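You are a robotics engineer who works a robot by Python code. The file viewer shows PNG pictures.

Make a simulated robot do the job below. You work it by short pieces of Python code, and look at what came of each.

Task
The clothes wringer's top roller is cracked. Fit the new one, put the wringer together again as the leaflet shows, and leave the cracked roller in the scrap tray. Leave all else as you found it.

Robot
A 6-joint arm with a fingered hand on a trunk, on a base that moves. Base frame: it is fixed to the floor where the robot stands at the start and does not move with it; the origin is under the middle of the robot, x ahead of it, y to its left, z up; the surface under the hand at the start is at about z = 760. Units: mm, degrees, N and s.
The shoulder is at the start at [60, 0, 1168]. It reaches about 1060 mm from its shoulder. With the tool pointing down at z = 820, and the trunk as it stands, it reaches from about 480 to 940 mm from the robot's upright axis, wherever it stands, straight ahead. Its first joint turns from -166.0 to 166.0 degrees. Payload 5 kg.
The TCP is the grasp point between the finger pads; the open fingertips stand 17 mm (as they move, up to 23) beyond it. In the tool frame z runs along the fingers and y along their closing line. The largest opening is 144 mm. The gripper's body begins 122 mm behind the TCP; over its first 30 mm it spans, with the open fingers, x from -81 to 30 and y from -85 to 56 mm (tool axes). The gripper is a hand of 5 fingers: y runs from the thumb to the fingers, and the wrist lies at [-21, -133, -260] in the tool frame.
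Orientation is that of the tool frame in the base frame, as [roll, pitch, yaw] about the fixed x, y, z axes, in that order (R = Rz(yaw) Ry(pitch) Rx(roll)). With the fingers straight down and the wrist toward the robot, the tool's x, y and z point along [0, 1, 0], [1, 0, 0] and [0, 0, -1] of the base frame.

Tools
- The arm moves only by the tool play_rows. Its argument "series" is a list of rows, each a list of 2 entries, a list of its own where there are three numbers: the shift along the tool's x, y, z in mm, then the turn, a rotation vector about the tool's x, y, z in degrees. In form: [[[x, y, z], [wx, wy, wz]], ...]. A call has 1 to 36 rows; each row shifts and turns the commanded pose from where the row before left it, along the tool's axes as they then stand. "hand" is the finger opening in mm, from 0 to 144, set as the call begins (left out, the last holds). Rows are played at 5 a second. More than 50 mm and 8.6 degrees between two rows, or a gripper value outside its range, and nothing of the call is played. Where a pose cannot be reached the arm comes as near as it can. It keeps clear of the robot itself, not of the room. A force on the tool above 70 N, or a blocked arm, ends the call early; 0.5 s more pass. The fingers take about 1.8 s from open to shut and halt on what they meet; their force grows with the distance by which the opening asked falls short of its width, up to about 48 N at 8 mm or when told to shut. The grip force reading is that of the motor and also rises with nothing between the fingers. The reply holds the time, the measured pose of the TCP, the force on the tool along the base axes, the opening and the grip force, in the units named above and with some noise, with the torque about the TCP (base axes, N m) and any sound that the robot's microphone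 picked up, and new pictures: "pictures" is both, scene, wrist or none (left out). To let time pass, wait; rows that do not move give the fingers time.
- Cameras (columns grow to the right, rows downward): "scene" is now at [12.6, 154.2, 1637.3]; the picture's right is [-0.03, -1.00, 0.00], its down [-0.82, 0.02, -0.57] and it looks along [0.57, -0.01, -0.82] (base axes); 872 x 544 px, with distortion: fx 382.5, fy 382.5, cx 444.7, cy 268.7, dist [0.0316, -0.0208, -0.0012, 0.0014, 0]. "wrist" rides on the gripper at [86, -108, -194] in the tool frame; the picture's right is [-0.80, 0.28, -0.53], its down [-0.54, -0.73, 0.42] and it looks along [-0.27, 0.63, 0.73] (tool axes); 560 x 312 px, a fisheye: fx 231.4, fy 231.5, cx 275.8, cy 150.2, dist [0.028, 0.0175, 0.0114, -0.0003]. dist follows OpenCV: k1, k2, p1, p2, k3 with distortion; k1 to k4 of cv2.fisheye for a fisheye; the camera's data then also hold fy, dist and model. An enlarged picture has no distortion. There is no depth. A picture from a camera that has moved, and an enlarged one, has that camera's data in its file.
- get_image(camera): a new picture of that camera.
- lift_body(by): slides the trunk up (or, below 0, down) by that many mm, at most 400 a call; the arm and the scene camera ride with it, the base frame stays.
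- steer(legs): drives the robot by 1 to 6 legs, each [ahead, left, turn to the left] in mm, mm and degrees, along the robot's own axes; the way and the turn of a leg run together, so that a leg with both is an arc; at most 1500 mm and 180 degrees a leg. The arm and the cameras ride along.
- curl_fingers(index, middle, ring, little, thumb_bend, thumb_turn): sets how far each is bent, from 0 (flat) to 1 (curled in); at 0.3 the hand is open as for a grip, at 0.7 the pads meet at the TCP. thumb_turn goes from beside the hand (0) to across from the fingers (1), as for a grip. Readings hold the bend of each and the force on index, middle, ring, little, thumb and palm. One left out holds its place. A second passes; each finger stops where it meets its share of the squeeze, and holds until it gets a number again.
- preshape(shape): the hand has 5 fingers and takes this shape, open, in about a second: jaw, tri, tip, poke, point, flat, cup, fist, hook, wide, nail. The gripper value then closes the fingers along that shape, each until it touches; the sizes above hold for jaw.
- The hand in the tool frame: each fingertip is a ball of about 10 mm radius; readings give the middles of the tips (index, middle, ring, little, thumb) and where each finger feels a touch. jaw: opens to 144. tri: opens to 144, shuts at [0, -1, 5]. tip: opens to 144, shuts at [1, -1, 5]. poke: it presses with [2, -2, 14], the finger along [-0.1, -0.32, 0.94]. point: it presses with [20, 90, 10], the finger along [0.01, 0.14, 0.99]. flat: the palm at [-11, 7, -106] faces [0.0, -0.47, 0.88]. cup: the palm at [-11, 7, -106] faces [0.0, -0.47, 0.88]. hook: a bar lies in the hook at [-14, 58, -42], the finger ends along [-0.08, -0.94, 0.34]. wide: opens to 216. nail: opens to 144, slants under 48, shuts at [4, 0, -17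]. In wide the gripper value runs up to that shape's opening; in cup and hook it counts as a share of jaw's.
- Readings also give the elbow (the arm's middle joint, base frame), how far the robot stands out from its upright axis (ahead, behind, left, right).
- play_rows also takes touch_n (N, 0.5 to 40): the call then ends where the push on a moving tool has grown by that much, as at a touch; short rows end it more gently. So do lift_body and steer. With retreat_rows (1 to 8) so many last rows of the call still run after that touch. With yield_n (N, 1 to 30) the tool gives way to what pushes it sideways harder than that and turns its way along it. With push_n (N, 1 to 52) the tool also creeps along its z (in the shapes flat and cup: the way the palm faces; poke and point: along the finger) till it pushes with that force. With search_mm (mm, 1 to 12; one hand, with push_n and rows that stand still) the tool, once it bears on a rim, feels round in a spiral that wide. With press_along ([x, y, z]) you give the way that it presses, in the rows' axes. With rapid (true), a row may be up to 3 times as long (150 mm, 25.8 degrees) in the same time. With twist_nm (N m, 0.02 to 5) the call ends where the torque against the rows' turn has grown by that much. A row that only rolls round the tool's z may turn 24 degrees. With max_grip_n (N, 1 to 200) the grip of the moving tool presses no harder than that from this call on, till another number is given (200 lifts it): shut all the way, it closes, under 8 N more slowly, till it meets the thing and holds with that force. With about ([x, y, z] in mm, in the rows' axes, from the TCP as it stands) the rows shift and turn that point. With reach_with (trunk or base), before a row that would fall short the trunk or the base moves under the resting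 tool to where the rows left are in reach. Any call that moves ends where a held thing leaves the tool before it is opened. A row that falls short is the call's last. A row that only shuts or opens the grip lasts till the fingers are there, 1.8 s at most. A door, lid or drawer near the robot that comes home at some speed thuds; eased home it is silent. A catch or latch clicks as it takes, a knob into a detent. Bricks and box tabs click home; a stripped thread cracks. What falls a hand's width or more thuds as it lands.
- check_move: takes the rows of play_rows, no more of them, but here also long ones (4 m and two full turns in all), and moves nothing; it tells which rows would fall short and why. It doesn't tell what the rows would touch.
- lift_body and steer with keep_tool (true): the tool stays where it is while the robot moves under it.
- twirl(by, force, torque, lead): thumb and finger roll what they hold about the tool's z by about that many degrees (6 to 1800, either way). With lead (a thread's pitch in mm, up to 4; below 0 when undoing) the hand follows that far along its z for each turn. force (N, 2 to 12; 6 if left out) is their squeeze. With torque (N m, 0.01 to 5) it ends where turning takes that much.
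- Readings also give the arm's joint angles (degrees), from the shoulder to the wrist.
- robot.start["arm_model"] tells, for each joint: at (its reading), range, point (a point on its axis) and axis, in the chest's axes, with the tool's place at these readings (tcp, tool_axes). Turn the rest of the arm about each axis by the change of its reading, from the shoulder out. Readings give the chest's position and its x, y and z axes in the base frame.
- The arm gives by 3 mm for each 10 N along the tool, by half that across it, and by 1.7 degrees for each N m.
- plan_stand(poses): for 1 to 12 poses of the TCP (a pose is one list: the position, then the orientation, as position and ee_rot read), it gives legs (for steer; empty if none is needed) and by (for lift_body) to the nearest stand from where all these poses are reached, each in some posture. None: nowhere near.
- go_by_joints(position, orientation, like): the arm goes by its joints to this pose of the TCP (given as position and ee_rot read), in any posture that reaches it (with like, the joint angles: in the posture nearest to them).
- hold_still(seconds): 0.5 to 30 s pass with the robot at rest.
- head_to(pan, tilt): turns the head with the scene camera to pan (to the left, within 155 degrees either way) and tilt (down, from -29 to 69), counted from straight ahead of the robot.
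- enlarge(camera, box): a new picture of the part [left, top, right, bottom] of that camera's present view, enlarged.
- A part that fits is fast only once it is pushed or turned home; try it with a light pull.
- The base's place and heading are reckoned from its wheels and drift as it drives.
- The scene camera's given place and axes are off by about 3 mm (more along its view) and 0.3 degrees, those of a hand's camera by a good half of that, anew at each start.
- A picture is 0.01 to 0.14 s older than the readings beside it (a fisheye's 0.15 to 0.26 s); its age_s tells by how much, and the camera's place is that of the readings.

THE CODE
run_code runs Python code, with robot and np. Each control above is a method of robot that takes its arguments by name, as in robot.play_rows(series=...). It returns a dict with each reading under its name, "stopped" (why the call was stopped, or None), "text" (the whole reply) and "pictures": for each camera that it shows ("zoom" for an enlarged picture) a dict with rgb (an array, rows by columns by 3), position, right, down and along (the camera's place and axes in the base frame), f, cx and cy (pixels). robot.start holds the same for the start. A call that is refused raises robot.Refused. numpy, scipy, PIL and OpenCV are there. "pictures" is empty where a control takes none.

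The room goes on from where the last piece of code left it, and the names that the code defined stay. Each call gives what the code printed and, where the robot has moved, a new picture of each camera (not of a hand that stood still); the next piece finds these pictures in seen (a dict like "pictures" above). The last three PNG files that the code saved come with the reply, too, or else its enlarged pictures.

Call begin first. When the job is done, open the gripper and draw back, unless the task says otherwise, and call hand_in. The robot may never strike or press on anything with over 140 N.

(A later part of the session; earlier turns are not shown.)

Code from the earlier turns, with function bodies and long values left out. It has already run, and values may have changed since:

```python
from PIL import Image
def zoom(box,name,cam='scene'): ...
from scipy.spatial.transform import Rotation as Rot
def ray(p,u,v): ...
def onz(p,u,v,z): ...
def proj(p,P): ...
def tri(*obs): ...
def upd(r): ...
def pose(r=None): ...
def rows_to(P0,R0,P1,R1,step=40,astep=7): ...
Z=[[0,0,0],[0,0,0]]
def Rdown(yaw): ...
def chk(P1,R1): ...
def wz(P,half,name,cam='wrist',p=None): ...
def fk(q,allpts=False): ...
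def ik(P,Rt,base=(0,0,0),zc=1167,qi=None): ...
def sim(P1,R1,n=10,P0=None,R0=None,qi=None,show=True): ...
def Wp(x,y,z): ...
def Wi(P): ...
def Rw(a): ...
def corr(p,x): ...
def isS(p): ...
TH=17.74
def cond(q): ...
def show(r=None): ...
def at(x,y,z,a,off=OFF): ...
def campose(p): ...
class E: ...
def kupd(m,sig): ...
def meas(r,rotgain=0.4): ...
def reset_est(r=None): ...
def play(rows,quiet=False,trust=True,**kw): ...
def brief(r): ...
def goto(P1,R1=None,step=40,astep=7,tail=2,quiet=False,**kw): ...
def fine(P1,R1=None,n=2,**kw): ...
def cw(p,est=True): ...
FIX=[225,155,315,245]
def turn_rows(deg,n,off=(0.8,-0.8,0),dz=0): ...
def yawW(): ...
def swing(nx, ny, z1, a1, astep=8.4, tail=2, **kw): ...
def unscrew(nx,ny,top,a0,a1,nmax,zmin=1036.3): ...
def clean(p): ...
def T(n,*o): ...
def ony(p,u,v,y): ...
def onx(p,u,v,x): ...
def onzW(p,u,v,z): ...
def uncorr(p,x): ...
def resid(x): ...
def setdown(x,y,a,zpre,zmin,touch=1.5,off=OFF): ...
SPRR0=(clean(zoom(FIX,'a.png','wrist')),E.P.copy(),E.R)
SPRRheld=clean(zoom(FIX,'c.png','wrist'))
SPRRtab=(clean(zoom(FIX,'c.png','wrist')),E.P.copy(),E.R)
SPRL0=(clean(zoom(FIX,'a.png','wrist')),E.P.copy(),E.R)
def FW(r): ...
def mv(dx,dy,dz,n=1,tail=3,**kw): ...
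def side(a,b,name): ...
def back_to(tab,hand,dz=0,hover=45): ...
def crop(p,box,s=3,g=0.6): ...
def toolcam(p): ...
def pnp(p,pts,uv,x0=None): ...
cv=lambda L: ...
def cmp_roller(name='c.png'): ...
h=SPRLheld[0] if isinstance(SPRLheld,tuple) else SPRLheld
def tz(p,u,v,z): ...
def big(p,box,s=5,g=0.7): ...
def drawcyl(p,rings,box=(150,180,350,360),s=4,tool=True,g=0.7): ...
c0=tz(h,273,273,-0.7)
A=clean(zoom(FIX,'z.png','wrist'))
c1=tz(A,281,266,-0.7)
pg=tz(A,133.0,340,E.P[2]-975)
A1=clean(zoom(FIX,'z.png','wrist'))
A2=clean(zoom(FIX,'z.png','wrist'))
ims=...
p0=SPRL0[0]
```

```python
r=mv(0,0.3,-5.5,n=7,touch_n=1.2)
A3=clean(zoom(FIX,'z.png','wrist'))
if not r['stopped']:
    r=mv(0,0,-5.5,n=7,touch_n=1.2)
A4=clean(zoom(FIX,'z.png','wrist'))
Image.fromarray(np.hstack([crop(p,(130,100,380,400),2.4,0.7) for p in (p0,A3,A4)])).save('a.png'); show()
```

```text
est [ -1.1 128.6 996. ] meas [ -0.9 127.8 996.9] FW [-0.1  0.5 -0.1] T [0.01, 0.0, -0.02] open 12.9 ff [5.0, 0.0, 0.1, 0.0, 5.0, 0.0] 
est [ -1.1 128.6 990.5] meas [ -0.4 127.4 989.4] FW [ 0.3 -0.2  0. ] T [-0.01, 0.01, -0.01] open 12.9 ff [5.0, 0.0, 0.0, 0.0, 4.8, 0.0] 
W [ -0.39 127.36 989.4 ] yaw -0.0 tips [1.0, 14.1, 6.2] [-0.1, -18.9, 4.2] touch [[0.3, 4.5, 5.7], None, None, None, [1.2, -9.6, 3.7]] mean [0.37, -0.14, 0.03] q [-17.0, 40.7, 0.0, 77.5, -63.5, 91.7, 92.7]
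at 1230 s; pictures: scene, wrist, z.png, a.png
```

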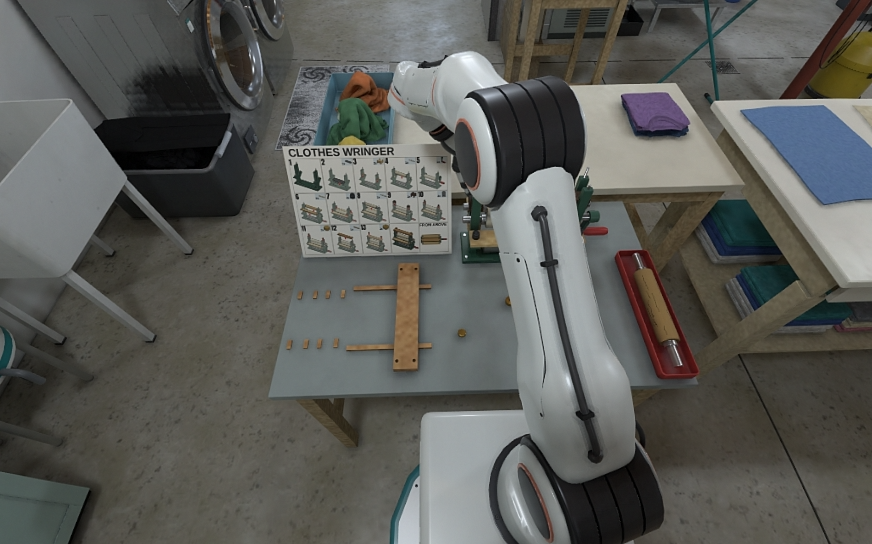

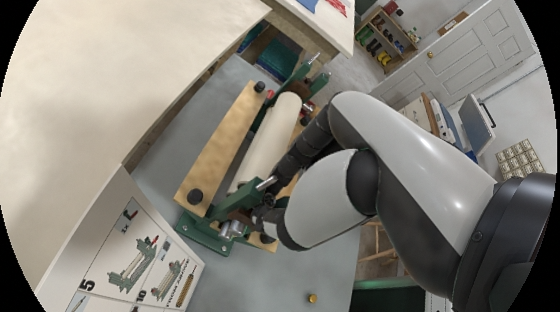

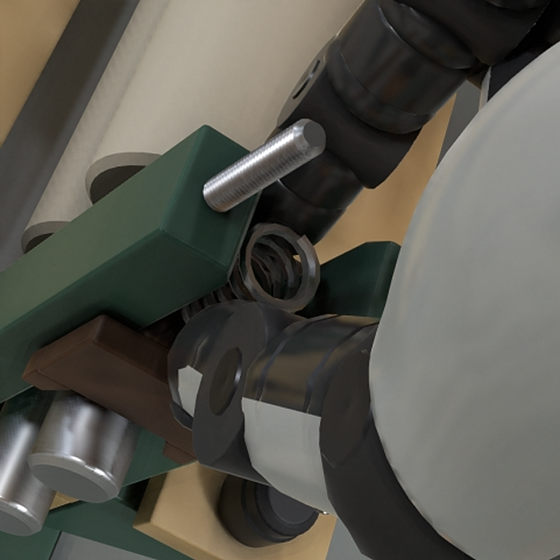

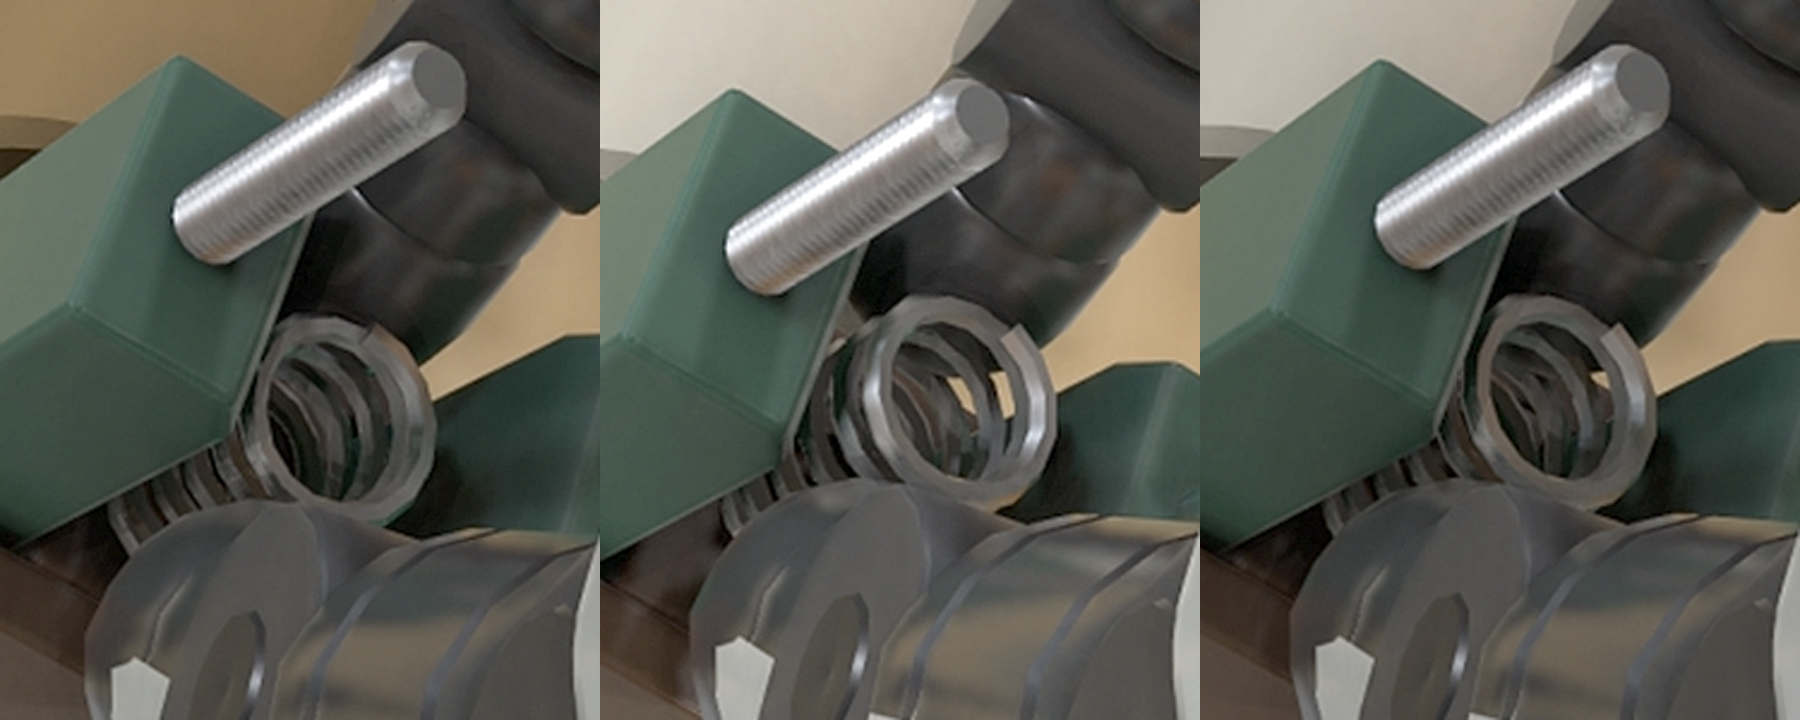

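```python
r=mv(0,0,-2.0,n=4,touch_n=1.0)
r=play([Z]*4,hand=17,trust=False)
r=play([Z]*4,hand=34,trust=False)
A5=clean(zoom(FIX,'z.png','wrist')); SPRL1=(A5,E.P.copy(),E.R)
r=mv(0,0,1032-E.P[2],n=8,touch_n=3)
A6=clean(zoom(FIX,'z.png','wrist'))
Image.fromarray(np.hstack([crop(p,(80,100,380,400),2.0,0.7) for p in (p0,A5,A6)])).save('a.png'); show()
```

```text
est [ -1.1 128.6 988.5] meas [ -0.5 128.6 989.7] FW [0.1 0.2 0.5] T [0.03, 0.01, -0.01] open 12.5 ff [4.3, 0.0, 0.0, 0.0, 4.2, 0.0] 
t1233.6 est [ -1.06 128.63 988.5 ] meas [ -0.5 128.6 989.7] rot [-179.9    -0.1    -0.04] F [0.07, 0.03, 0.11] T [0.01, 0.01, -0.05] open 17.3 grip 0.0 ff [0.1, 0.0, 0.0, 0.0, 0.1, 0.0]  
t1239.4 est [ -1.06 128.63 988.5 ] meas [ -0.5 128.6 989.7] rot [-179.9    -0.1    -0.04] F [-0.01, 0.0, 0.03] T [-0.02, -0.03, 0.01] open 29.6 grip 0.1 ff [0.1, 0.1, 0.0, 0.0, 0.1, 0.0]  
est [  -1.1  128.6 1032. ] meas [  -0.3  127.5 1031.5] FW [-0.1  0.2 -0.1] T [0.0, 0.04, 0.01] open 29.6 ff [0.0, 0.0, 0.0, 0.0, 0.0, 0.0] 
W [  -0.33  127.55 1031.5 ] yaw -0.0 tips [0.2, 25.2, 6.3] [0.1, -28.2, 5.3] touch None mean [-0.13, 0.14, -0.09] q [-17.0, 38.1, 0.0, 75.6, -64.9, 96.3, 88.1]
at 1242 s; pictures: scene, wrist, z.png, a.png
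```

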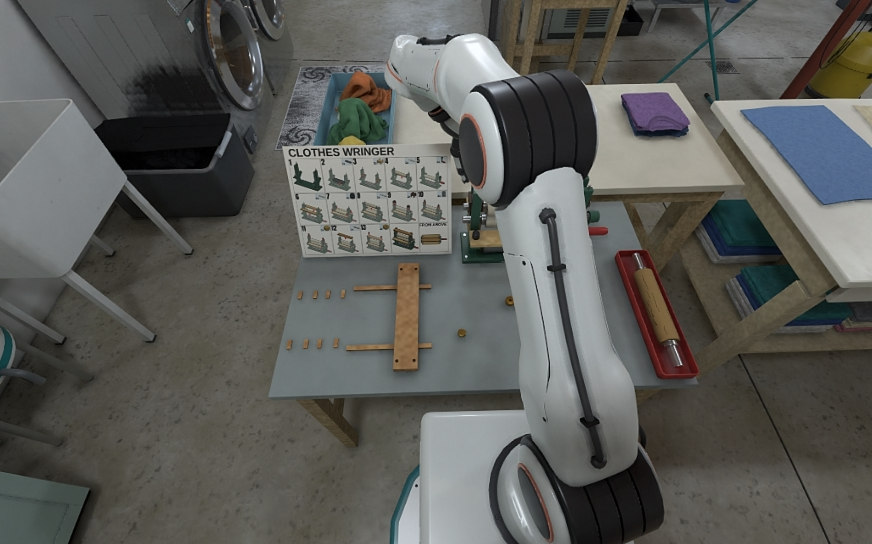

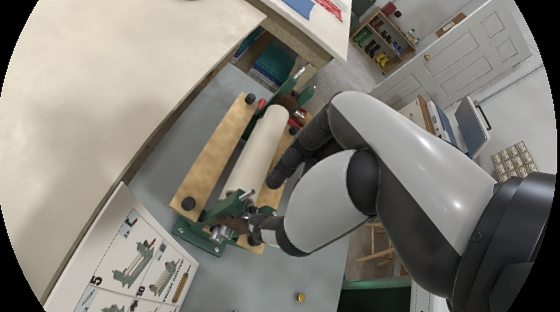

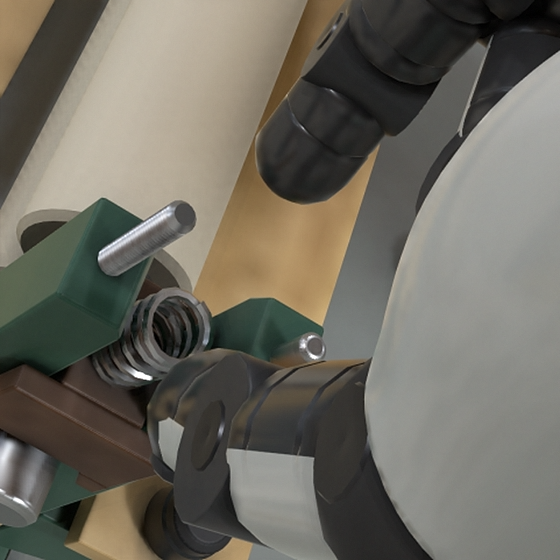

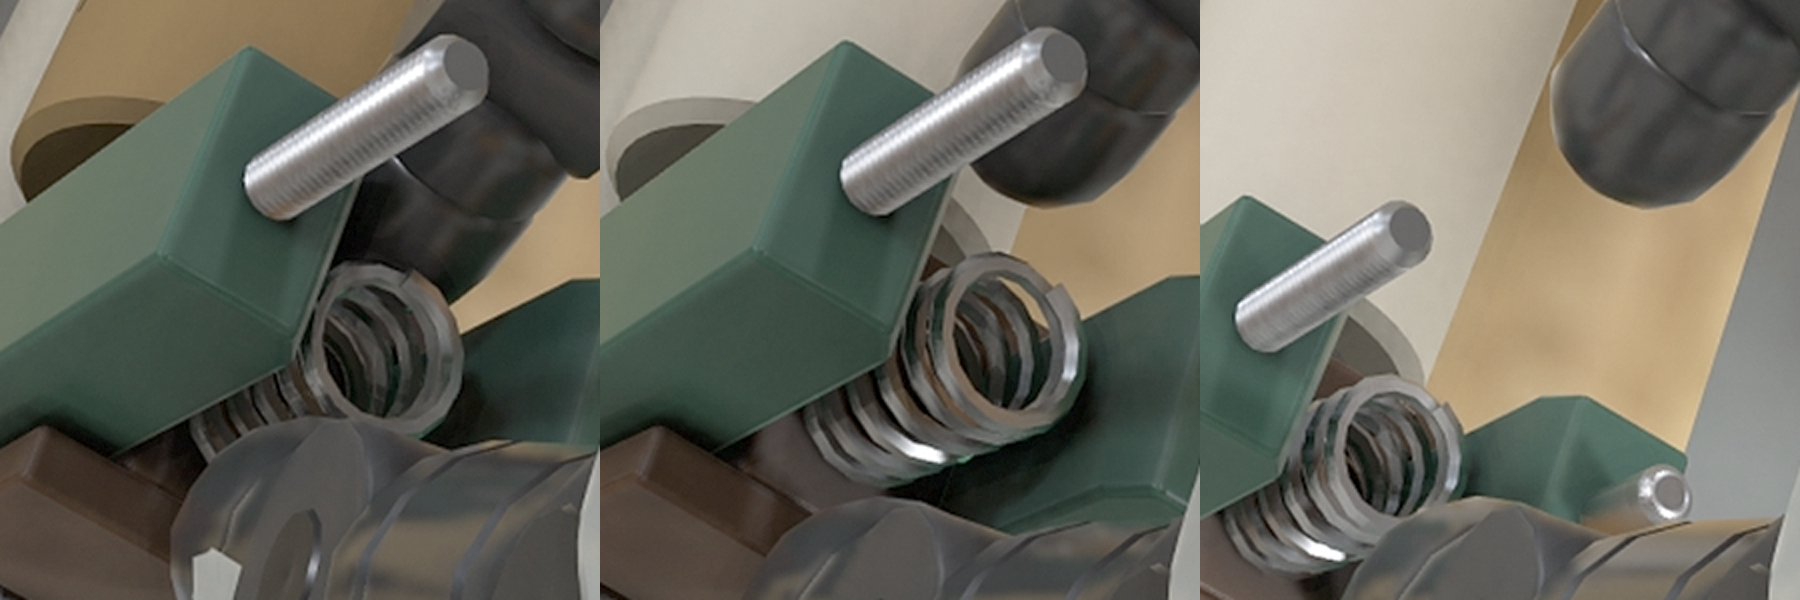

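```python
print('spring top',onzW(A5,284,270,990.3),onzW(A6,179,323,990.3),'stud',onzW(A5,313,131.5,1031.6),onzW(A6,184,215,1031.6))
print('old',onzW(p0,276,275,990.3),onzW(p0,313.5,133.5,1031.6))
SL6=A6
r=goto(*at(-0.5,130,1075,0),hand=36)
r=goto(*at(-236,-150,1060,0))
r=back_to(SPRRtab,36); show()
A=clean(zoom(FIX,'z.png','wrist')); side(SPRRtab[0],A,'a.png')
```

```text
spring top [ -0.69 130.48 990.3 ] [ -1.88 128.66 990.3 ] stud [  20.11  131.21 1031.6 ] [  19.33  130.07 1031.6 ]
old [  0.14 131.59 990.3 ] [  19.7   130.64 1031.6 ]
t1242.8 est [  -1.03  129.21 1075.04] meas [  -2.4  129.  1075.3] rot [-180.      0.      0.06] F [-0.24, -0.41, 0.9] T [0.03, 0.01, -0.01] open 33.4 grip 0.0 ff [0.1, 0.1, 0.1, 0.0, 0.0, 0.0]  
t1246.0 est [-235.51 -151.45 1059.15] meas [-235.9 -151.4 1058.2] rot [-180.      0.      0.06] F [-0.06, -0.55, 0.06] T [-0.02, 0.01, 0.01] open 33.5 grip 0.1 ff [0.1, 0.0, 0.0, 0.0, 0.0, 0.1]  
t1247.9 est [-237.03 -150.5   853.62] meas [-237.6 -150.7  852.5] rot [-179.9     0.      0.06] F [0.43, 0.03, -0.64] T [-0.01, -0.02, 0.03] open 33.5 grip 0.1 ff [0.1, 0.0, 0.1, 0.0, 0.0, 0.1]  
t1249.7 est [-236.42 -150.91  828.71] meas [-237.8 -151.7  829. ] rot [-179.9     0.      0.06] F [0.13, 0.04, -0.08] T [0.04, -0.01, -0.01] open 33.5 grip 0.0 ff [0.1, 0.0, 0.0, 0.0, 0.0, 0.1]  
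t1253.3 est [-236.62 -151.05  785.7 ] meas [-237.6 -151.8  785.9] rot [-179.9     0.      0.06] F [0.06, -0.11, -0.31] T [-0.01, 0.01, -0.01] open 33.5 grip 0.1 ff [0.1, 0.1, 0.1, 0.1, 0.1, 0.0]  
t1254.2 est [-236.29 -151.16  783.83] meas [-235.8 -152.2  784.4] rot [-179.9     0.      0.06] F [0.13, 0.29, -0.11] T [-0.01, -0.02, 0.0] open 33.5 grip 0.0 ff [0.0, 0.1, 0.1, 0.0, 0.0, 0.0]  
W [-235.77 -152.22  784.4 ] yaw 0.1 tips [0.1, 27.8, 6.3] [-0.4, -29.2, 4.2] touch None mean [0.13, 0.29, -0.11] q [13.8, 36.5, 0.0, 127.6, -93.4, 41.8, 142.4]
at 1254 s; pictures: scene, wrist, z.png, a.png
```

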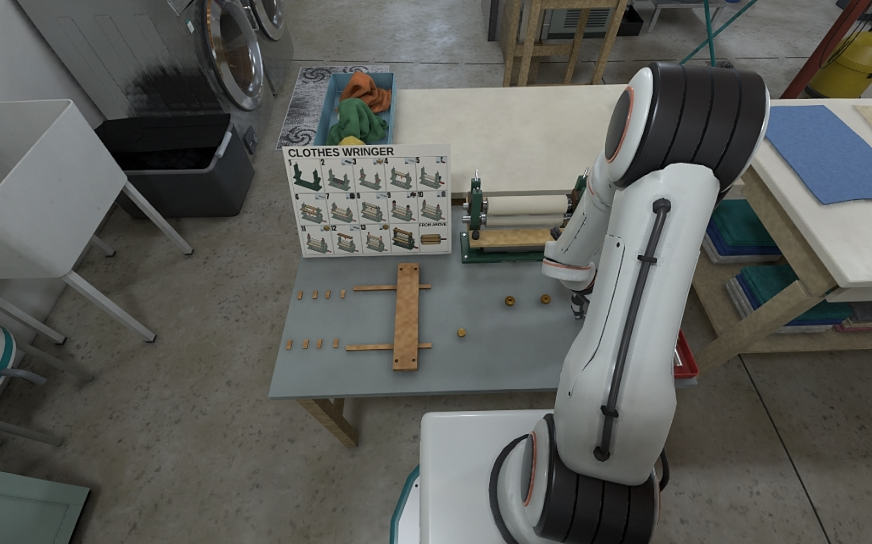

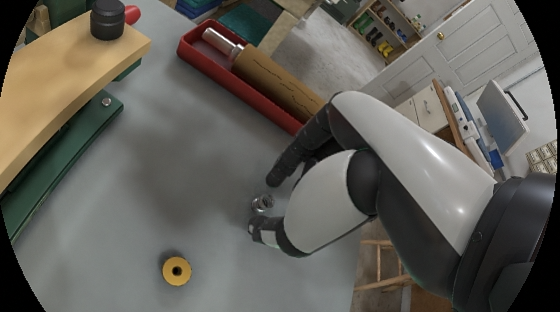

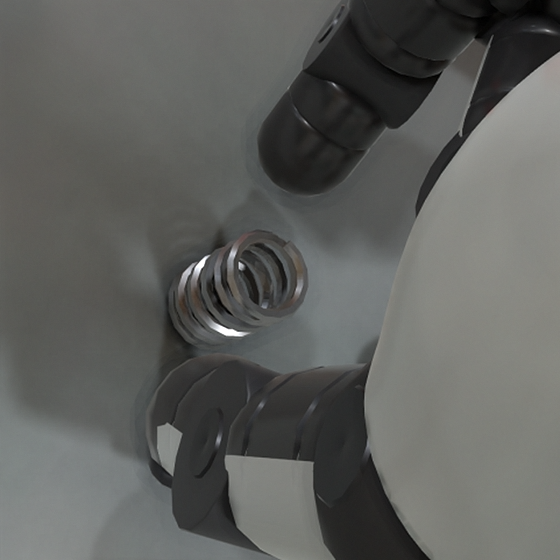

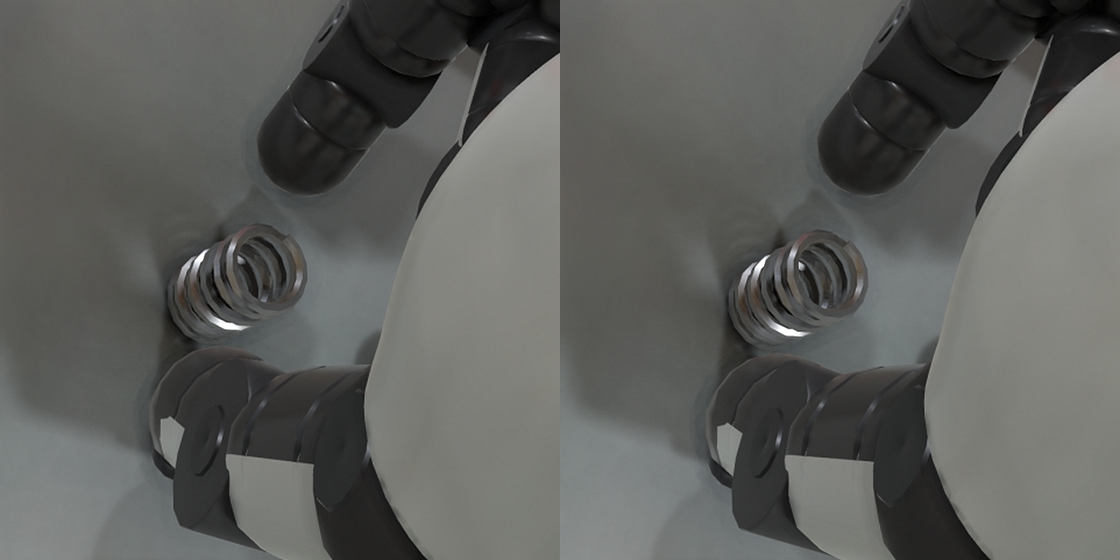

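```python
def centre(c,tgt=(0.6,-1.2),dz=0):
    d=E.R.apply([c[0]-tgt[0],c[1]-tgt[1],0]); d[2]=0
    dw=Rot.from_euler('z',-TH,degrees=True).apply(d); print('shift',dw)
    return mv(dw[0],dw[1],dz,n=2)
c=tz(A,268,274,-0.3); print(c)
r=centre(c,dz=-0.4)
A0=clean(zoom(FIX,'z.png','wrist'))
r=play([Z]*4,hand=0,max_grip_n=5,trust=False); show()
r=mv(0,0,30,n=6)
A=clean(zoom(FIX,'z.png','wrist')); side(A0,A,'a.png'); show()
```

```text
[ 2.33 -3.3  -0.3 ]
shift [1.73 2.1  0.  ]
est [-234.6 -149.1  783.4] meas [-235.  -149.9  782.9] FW [-0.1  0.3 -0.2] T [0.02, -0.01, -0.02] open 33.5 ff [0.1, 0.0, 0.0, 0.1, 0.0, 0.0] 
t1257.4 est [-234.56 -149.06  783.43] meas [-235.  -149.9  782.9] rot [-179.9     0.      0.06] F [0.06, 0.15, -0.04] T [-0.02, 0.01, 0.0] open 7.9 grip 4.7 ff [6.8, 0.0, 0.0, 0.0, 6.7, 0.1]  
W [-235.04 -149.93  782.9 ] yaw 0.1 tips [0.7, 14.3, 7.0] [-0.2, -18.0, 4.8] touch [[0.5, 7.4, 5.0], None, None, None, [1.5, -9.9, 5.3]] mean [0.06, 0.15, -0.04] q [13.4, 36.6, 0.0, 127.4, -93.0, 41.9, 142.3]
est [-234.6 -149.1  813.4] meas [-233.5 -149.9  813.4] FW [-0.2  0.1 -0.2] T [0.01, 0.03, 0.01] open 7.9 ff [6.7, 0.0, 0.0, 0.0, 6.7, 0.1] 
W [-233.46 -149.91  813.4 ] yaw 0.1 tips [0.7, 14.3, 7.0] [-0.2, -18.0, 4.8] touch [[0.6, 7.6, 6.9], None, None, None, [-0.7, -10.1, 5.7]] mean [-0.27, 0.07, -0.19] q [13.4, 31.7, 0.0, 128.9, -88.6, 42.6, 136.4]
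at 1259 s; pictures: scene, wrist, z.png, a.png
```

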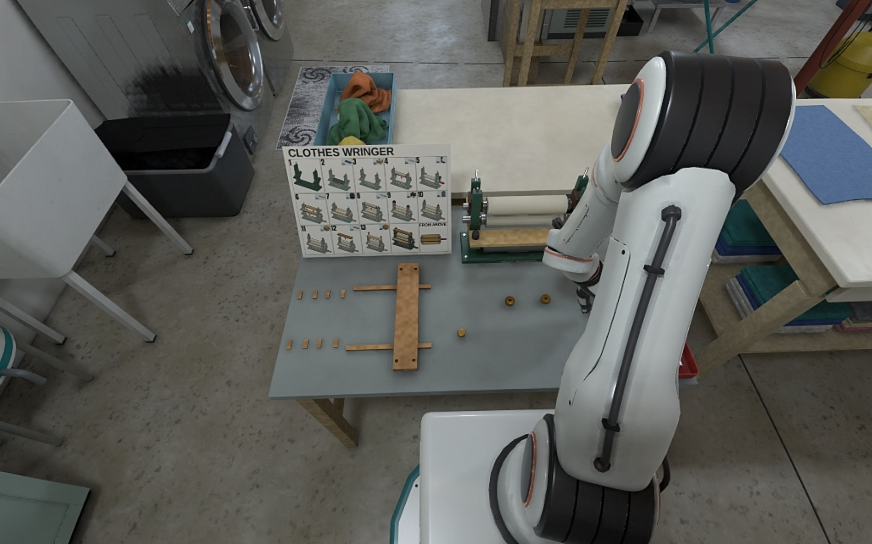

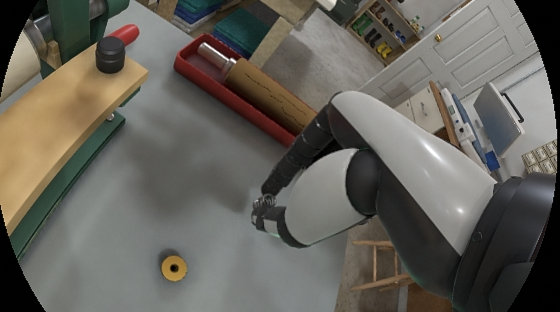

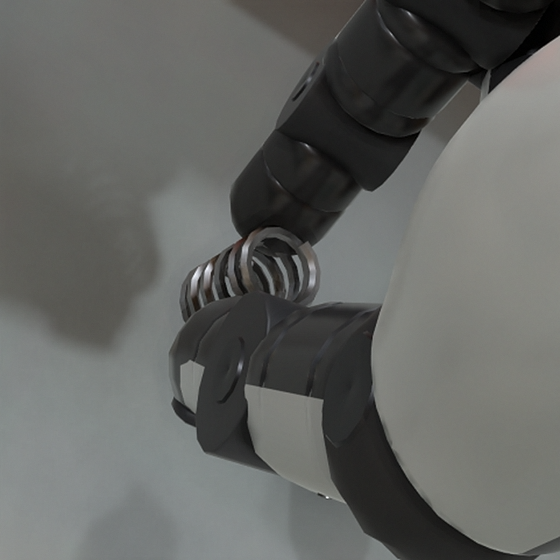

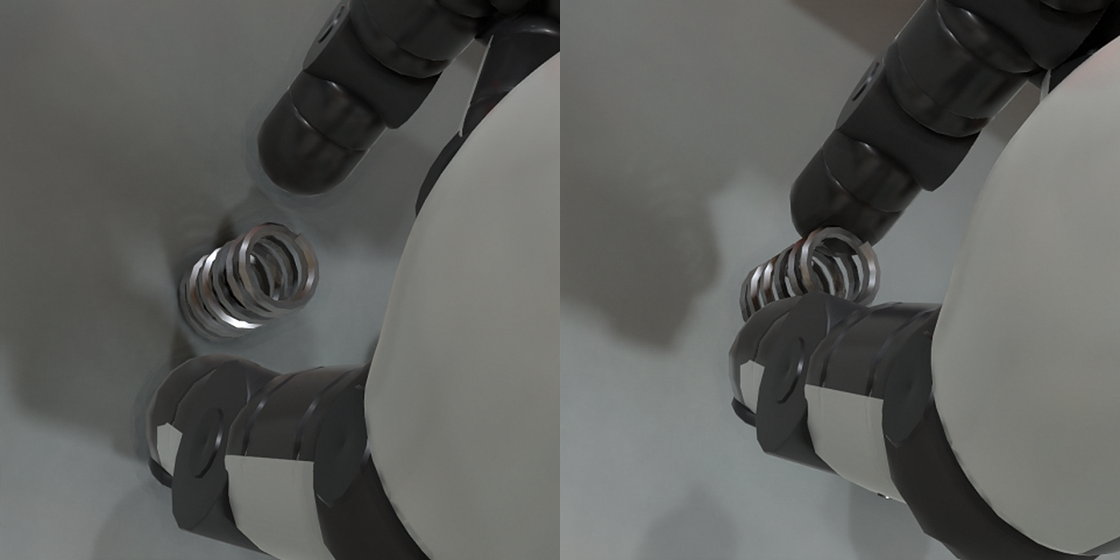

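```python
r=goto(*at(-230,-145,1085,0))
r=goto(*at(0,-129.6,1085,0))
r=fine(*at(0,-129.6,1033,0),n=2)
A=clean(zoom(FIX,'z.png','wrist')); hR=SPRRheld; show()
c1=tz(A,281,269,-0.7); print(c1)
ims=[drawcyl(p,[(c,7.8,(255,0,0)),(c+[0,0,24],7.8,(0,255,0))],box=(80,180,340,400),s=3) for p,c in ((hR,c1),(A,c1))]
Image.fromarray(np.hstack(ims)).save('b.png')
print(Wi(np.array(hR['position'])),Wi(np.array(A['position'])))
```

```text
t1261.2 est [-230.06 -145.97 1084.83] meas [-229.5 -146.5 1085.1] rot [179.9    0.2   -0.04] F [-0.7, 0.27, 1.09] T [0.01, -0.01, -0.01] open 7.6 grip 4.6 ff [5.9, 0.0, 0.0, 0.1, 5.9, 0.0]  
t1263.4 est [   0.36 -129.19 1084.81] meas [   1.  -129.3 1084.6] rot [179.9    0.1   -0.04] F [0.46, 0.08, -0.03] T [0.02, -0.02, 0.0] open 7.6 grip 4.6 ff [5.8, 0.0, 0.1, 0.1, 5.8, 0.0]  
t1265.8 est [  -0.64 -130.29 1032.95] meas [  -1.6 -130.7 1032.6] rot [179.9    0.1   -0.04] F [-0.15, -0.23, 0.07] T [0.02, 0.03, 0.0] open 7.6 grip 5.1 ff [5.8, 0.0, 0.1, 0.0, 5.8, 0.0]  
W [  -1.56 -130.65 1032.6 ] yaw -0.0 tips [0.7, 14.3, 7.0] [1.4, -17.6, 5.2] touch [[0.6, 6.2, 6.2], None, None, None, [0.3, -9.5, 5.7]] mean [-0.15, -0.23, 0.07] q [6.5, 34.3, 0.0, 81.5, -63.0, 77.4, 79.4]
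[ 0.49 -1.39 -0.7 ]
[  86.01  -21.27 1229.28] [  85.16  -20.75 1230.07]
at 1266 s; pictures: scene, wrist, z.png, b.png
```

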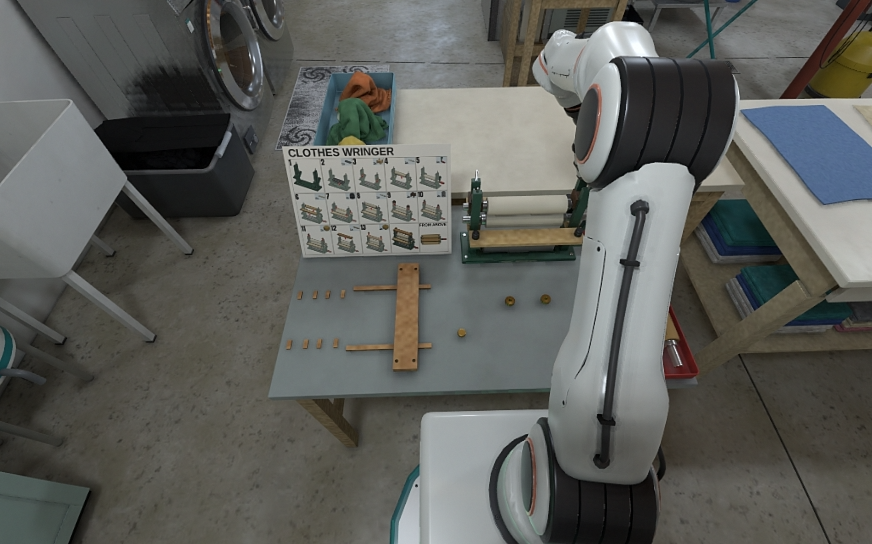

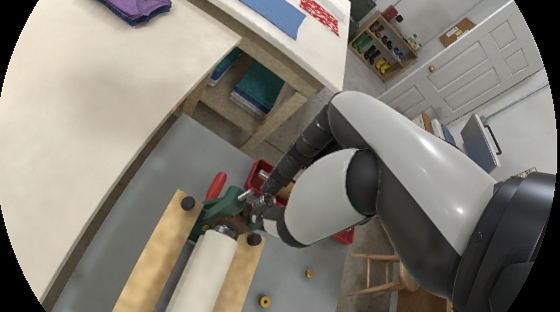

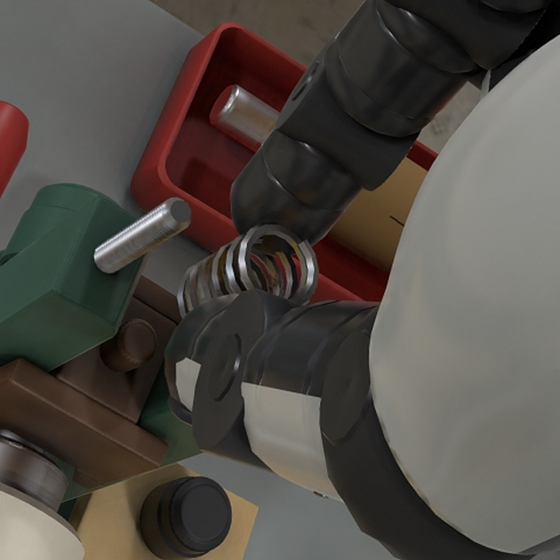

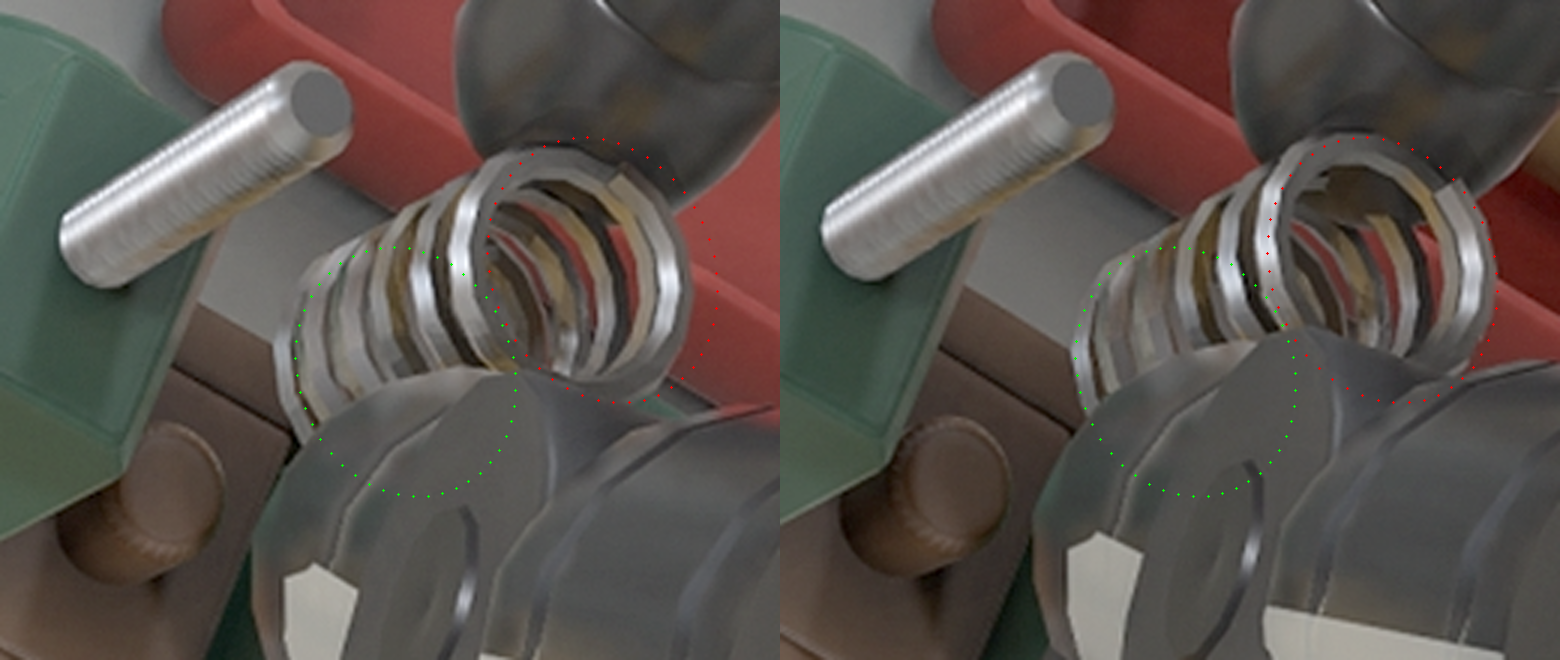

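```python
c1=tz(A,279,266.5,-0.7); pg=tz(A,139,338.3,E.P[2]-975); st=tz(A,181,211.3,E.P[2]-1031.6); print(c1,pg,st)
tgt=(pg[:2]+st[:2]-[20.3,0])/2; print(tgt)
r=centre(tgt,c1[:2])
r=mv(0,0,1020-E.P[2],n=5,touch_n=2)
A1=clean(zoom(FIX,'z.png','wrist'))
r=mv(0,0,1001.5-E.P[2],n=8,touch_n=1.5)
A2=clean(zoom(FIX,'z.png','wrist'))
ims=[drawcyl(p,[(c1,7.8,(255,0,0)),(c1+[0,0,24],7.8,(0,255,0)),(np.r_[c1[:2],z-975],4.0,(0,255,255)),(np.r_[c1[:2]+[20.5,-0.5],z-1031.6],2.5,(0,255,255))],box=(80,130,340,400),s=3) for p,z in ((A1,1020),(A2,1001.5))]
Image.fromarray(np.hstack(ims)).save('b.png'); show()
```

```text
[ 1.01 -1.17 -0.7 ] [ 0.25  0.15 57.95] [20.83 -0.63  1.35]
[ 0.39 -0.24]
shift [-0.61 -0.93  0.  ]
est [  -1.3 -131.2 1032.9] meas [  -2.2 -131.  1032.5] FW [ 0.  -0.3 -0.1] T [0.01, -0.01, 0.02] open 7.6 ff [5.9, 0.1, 0.0, 0.0, 5.8, 0.0] 
est [  -1.3 -131.2 1020. ] meas [  -0.7 -130.9 1019.7] FW [ 0.1 -0.3 -0.3] T [0.0, -0.01, 0.04] open 7.6 ff [5.8, 0.0, 0.0, 0.0, 5.9, 0.1] 
est [  -1.3 -131.2 1001.5] meas [  -2.1 -132.3 1003.3] FW [-0.1 -0.5  0. ] T [0.02, 0.01, -0.03] open 7.0 ff [6.4, 0.0, 0.1, 0.0, 6.5, 0.0] 
W [  -2.08 -132.27 1003.3 ] yaw -0.0 tips [0.7, 14.3, 7.0] [1.2, -18.1, 5.5] touch [[1.2, 7.5, 6.3], None, None, None, [0.2, -9.0, 4.6]] mean [0.03, -0.48, 0.03] q [6.6, 36.2, 0.0, 83.1, -63.0, 74.2, 83.1]
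at 1271 s; pictures: scene, wrist, z.png, b.png
```

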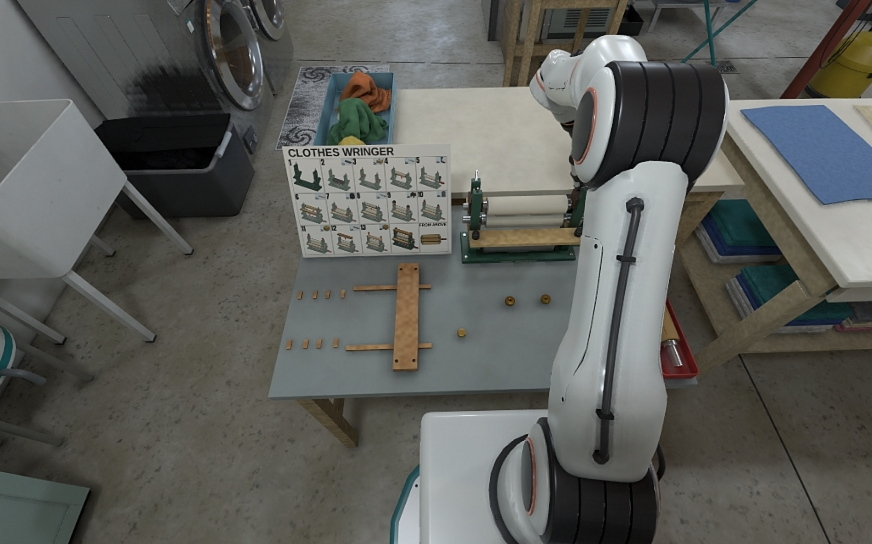

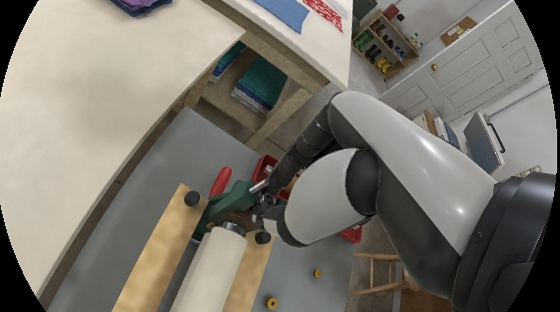

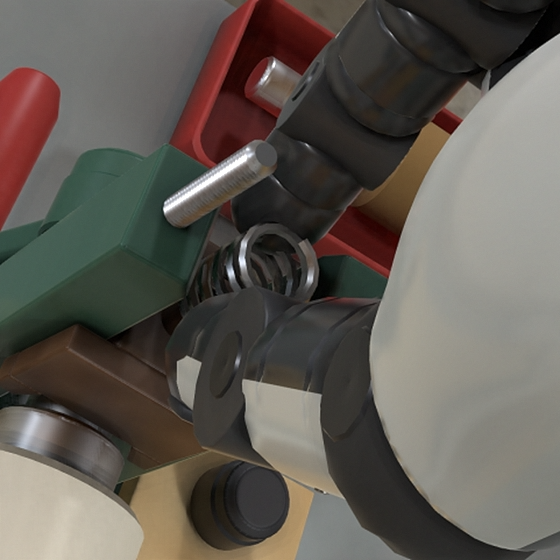

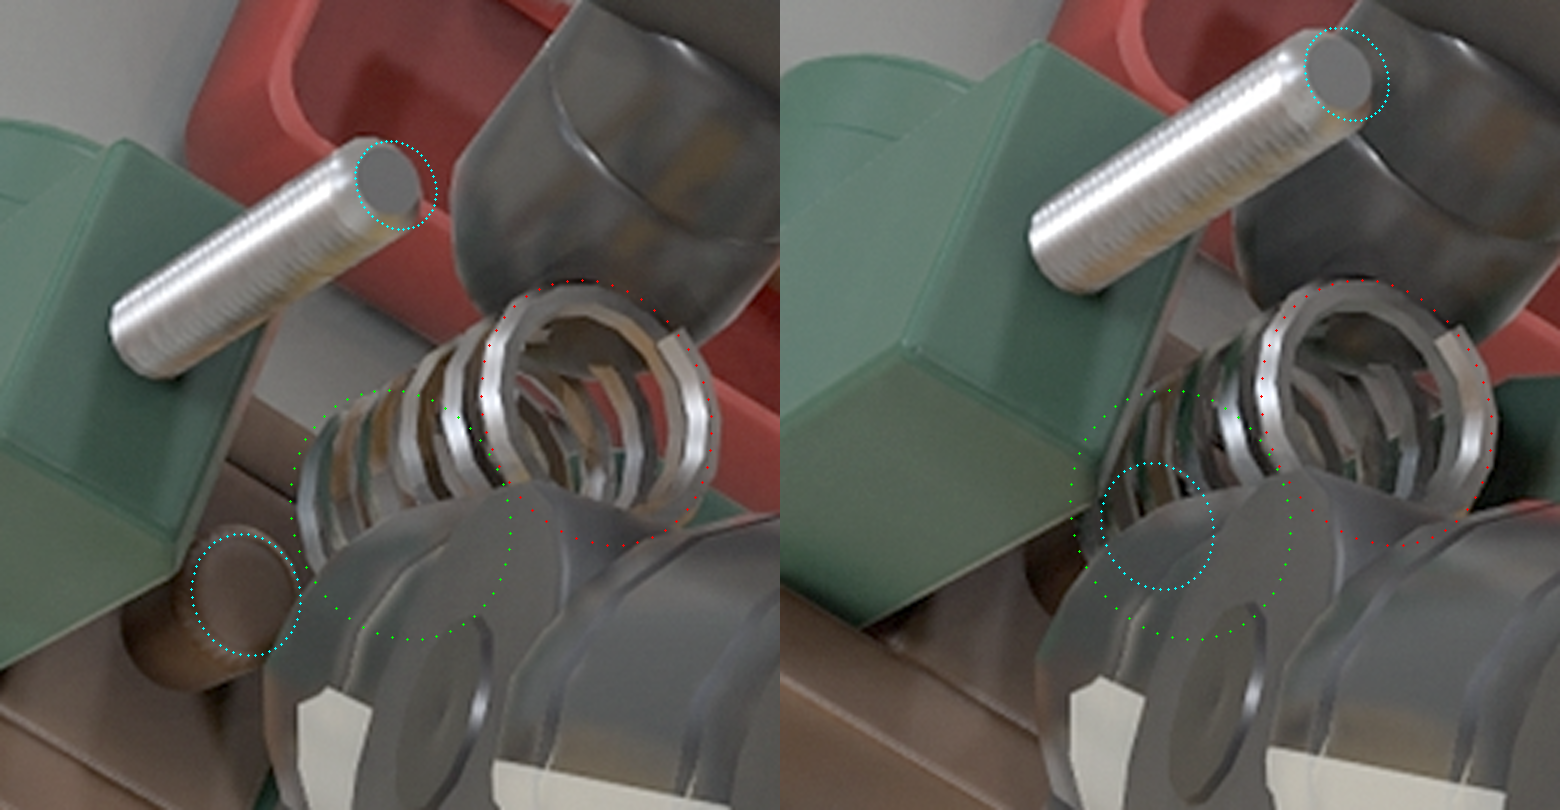

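```python
r=mv(0.4,0,-5.5,n=7,touch_n=1.2)
A3=clean(zoom(FIX,'z.png','wrist'))
if not r['stopped']:
    r=mv(0,0,-5.5,n=7,touch_n=1.2)
if not r['stopped']:
    r=mv(0,0,-1.8,n=4,touch_n=1.0)
A4=clean(zoom(FIX,'z.png','wrist'))
Image.fromarray(np.hstack([crop(p,(130,100,380,400),2.4,0.7) for p in (SPRR0[0],A3,A4)])).save('a.png'); show()
```

```text
est [  -0.9 -131.2  996. ] meas [  -2.2 -131.4  996.2] FW [0.1 0.  0.1] T [0.01, 0.01, 0.02] open 7.0 ff [6.5, 0.0, 0.1, 0.0, 6.4, 0.0] 
est [  -0.9 -131.2  990.5] meas [   0.  -132.   990.7] FW [ 0.4 -0.4 -0.2] T [0.0, -0.02, -0.02] open 7.0 ff [6.0, 0.0, 0.0, 0.0, 6.1, 0.0] 
est [  -0.9 -131.2  988.7] meas [  -2.2 -131.6  990.3] FW [ 0.2 -0.4 -0.4] T [0.02, 0.01, 0.05] open 7.0 ff [6.0, 0.0, 0.1, 0.0, 6.0, 0.1] 
W [  -2.18 -131.61  990.3 ] yaw -0.0 tips [0.7, 14.3, 7.0] [0.9, -18.2, 4.9] touch [[1.5, 6.9, 6.2], None, None, None, [0.2, -8.7, 5.1]] mean [0.3, -0.31, -0.37] q [6.6, 37.1, 0.0, 83.5, -63.0, 73.0, 84.5]
at 1277 s; pictures: scene, wrist, z.png, a.png
```

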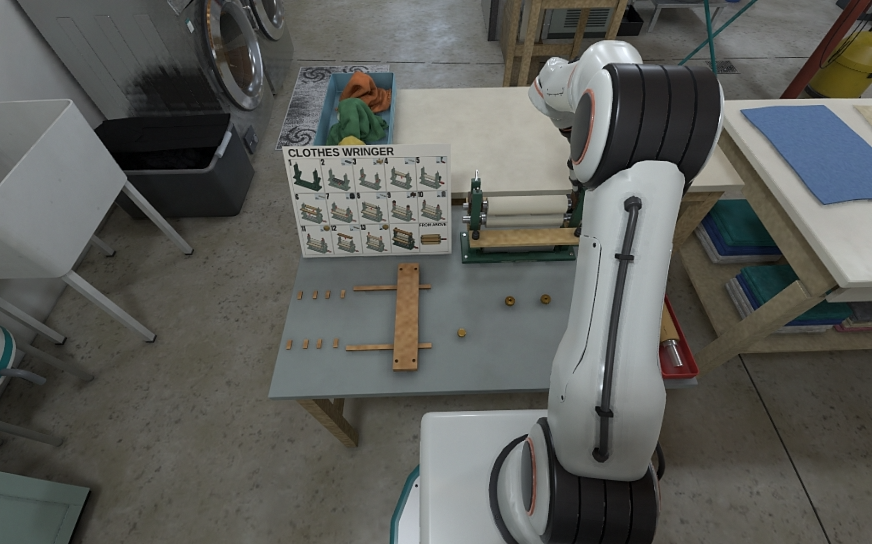

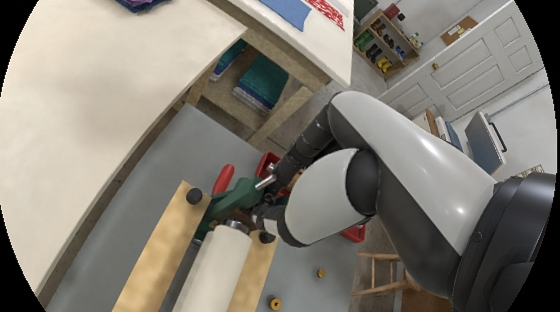

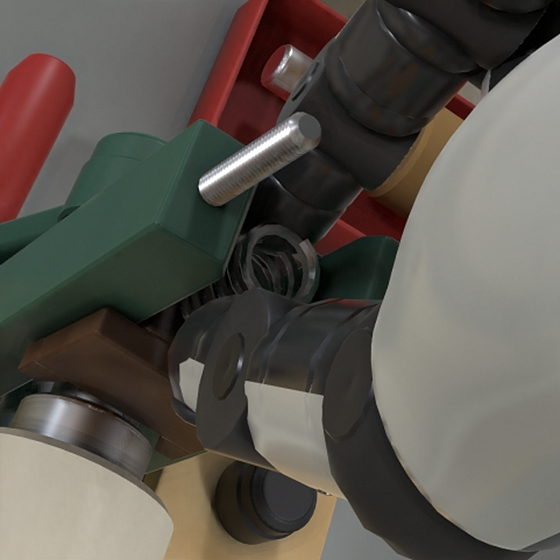

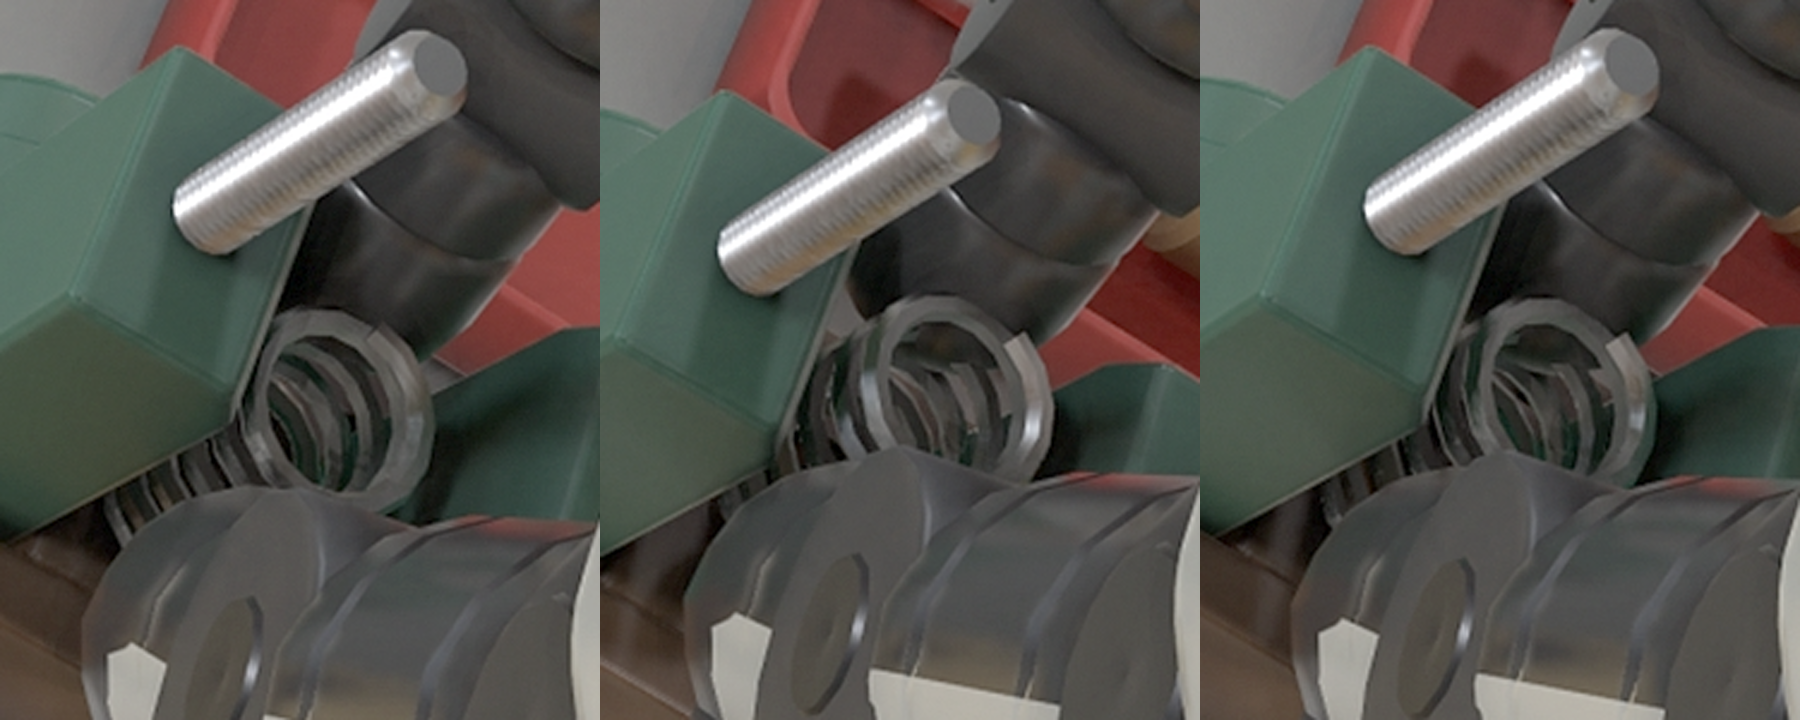

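```python
r=mv(0,0,-1.0,n=3,touch_n=1.0)
if FW(r)[2]<0.5 and not r['stopped']: r=mv(0,0,-1.0,n=3,touch_n=1.0)
A4=clean(zoom(FIX,'z.png','wrist'))
r=play([Z]*4,hand=17,trust=False)
r=play([Z]*4,hand=36,trust=False)
A5=clean(zoom(FIX,'z.png','wrist')); SPRR1=(A5,E.P.copy(),E.R)
r=mv(0,0,1032-E.P[2],n=8,touch_n=3)
A6=clean(zoom(FIX,'z.png','wrist')); SR6=A6
Image.fromarray(np.hstack([crop(p,(80,100,380,400),2.0,0.7) for p in (A4,A5,A6)])).save('a.png'); show()
```

```text
est [  -0.9 -131.2  989.6] meas [  -1.  -131.8  989.6] FW [-0.6  0.8  0.9] T [0.0, 0.0, 0.01] open 8.4 ff [6.8, 0.0, 0.1, 0.0, 6.7, 0.0] STOP
t1280.1 est [  -0.85 -131.23  989.6 ] meas [  -0.4 -132.1  989.3] rot [179.9    0.1   -0.04] F [0.07, 0.01, 0.21] T [0.01, 0.02, -0.01] open 16.6 grip 0.1 ff [0.0, 0.0, 0.1, 0.0, 0.1, 0.0]  
t1281.5 est [  -0.85 -131.23  989.6 ] meas [  -0.4 -132.2  989.3] rot [179.9    0.1   -0.04] F [0.16, -0.22, -0.08] T [0.0, -0.03, 0.04] open 33.4 grip 0.0 ff [0.0, 0.1, 0.0, 0.0, 0.0, 0.0]  
est [  -0.9 -131.2 1032. ] meas [  -1.1 -131.  1033. ] FW [-0.3 -0.2  0.3] T [-0.04, 0.0, -0.01] open 33.4 ff [0.1, 0.0, 0.0, 0.1, 0.1, 0.0] 
W [  -1.15 -131.   1033.  ] yaw -0.0 tips [0.2, 26.9, 6.3] [-0.2, -28.9, 3.6] touch None mean [-0.23, -0.25, 0.28] q [6.6, 34.4, 0.0, 81.6, -63.0, 77.3, 79.6]
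at 1284 s; pictures: scene, wrist, z.png, a.png
```

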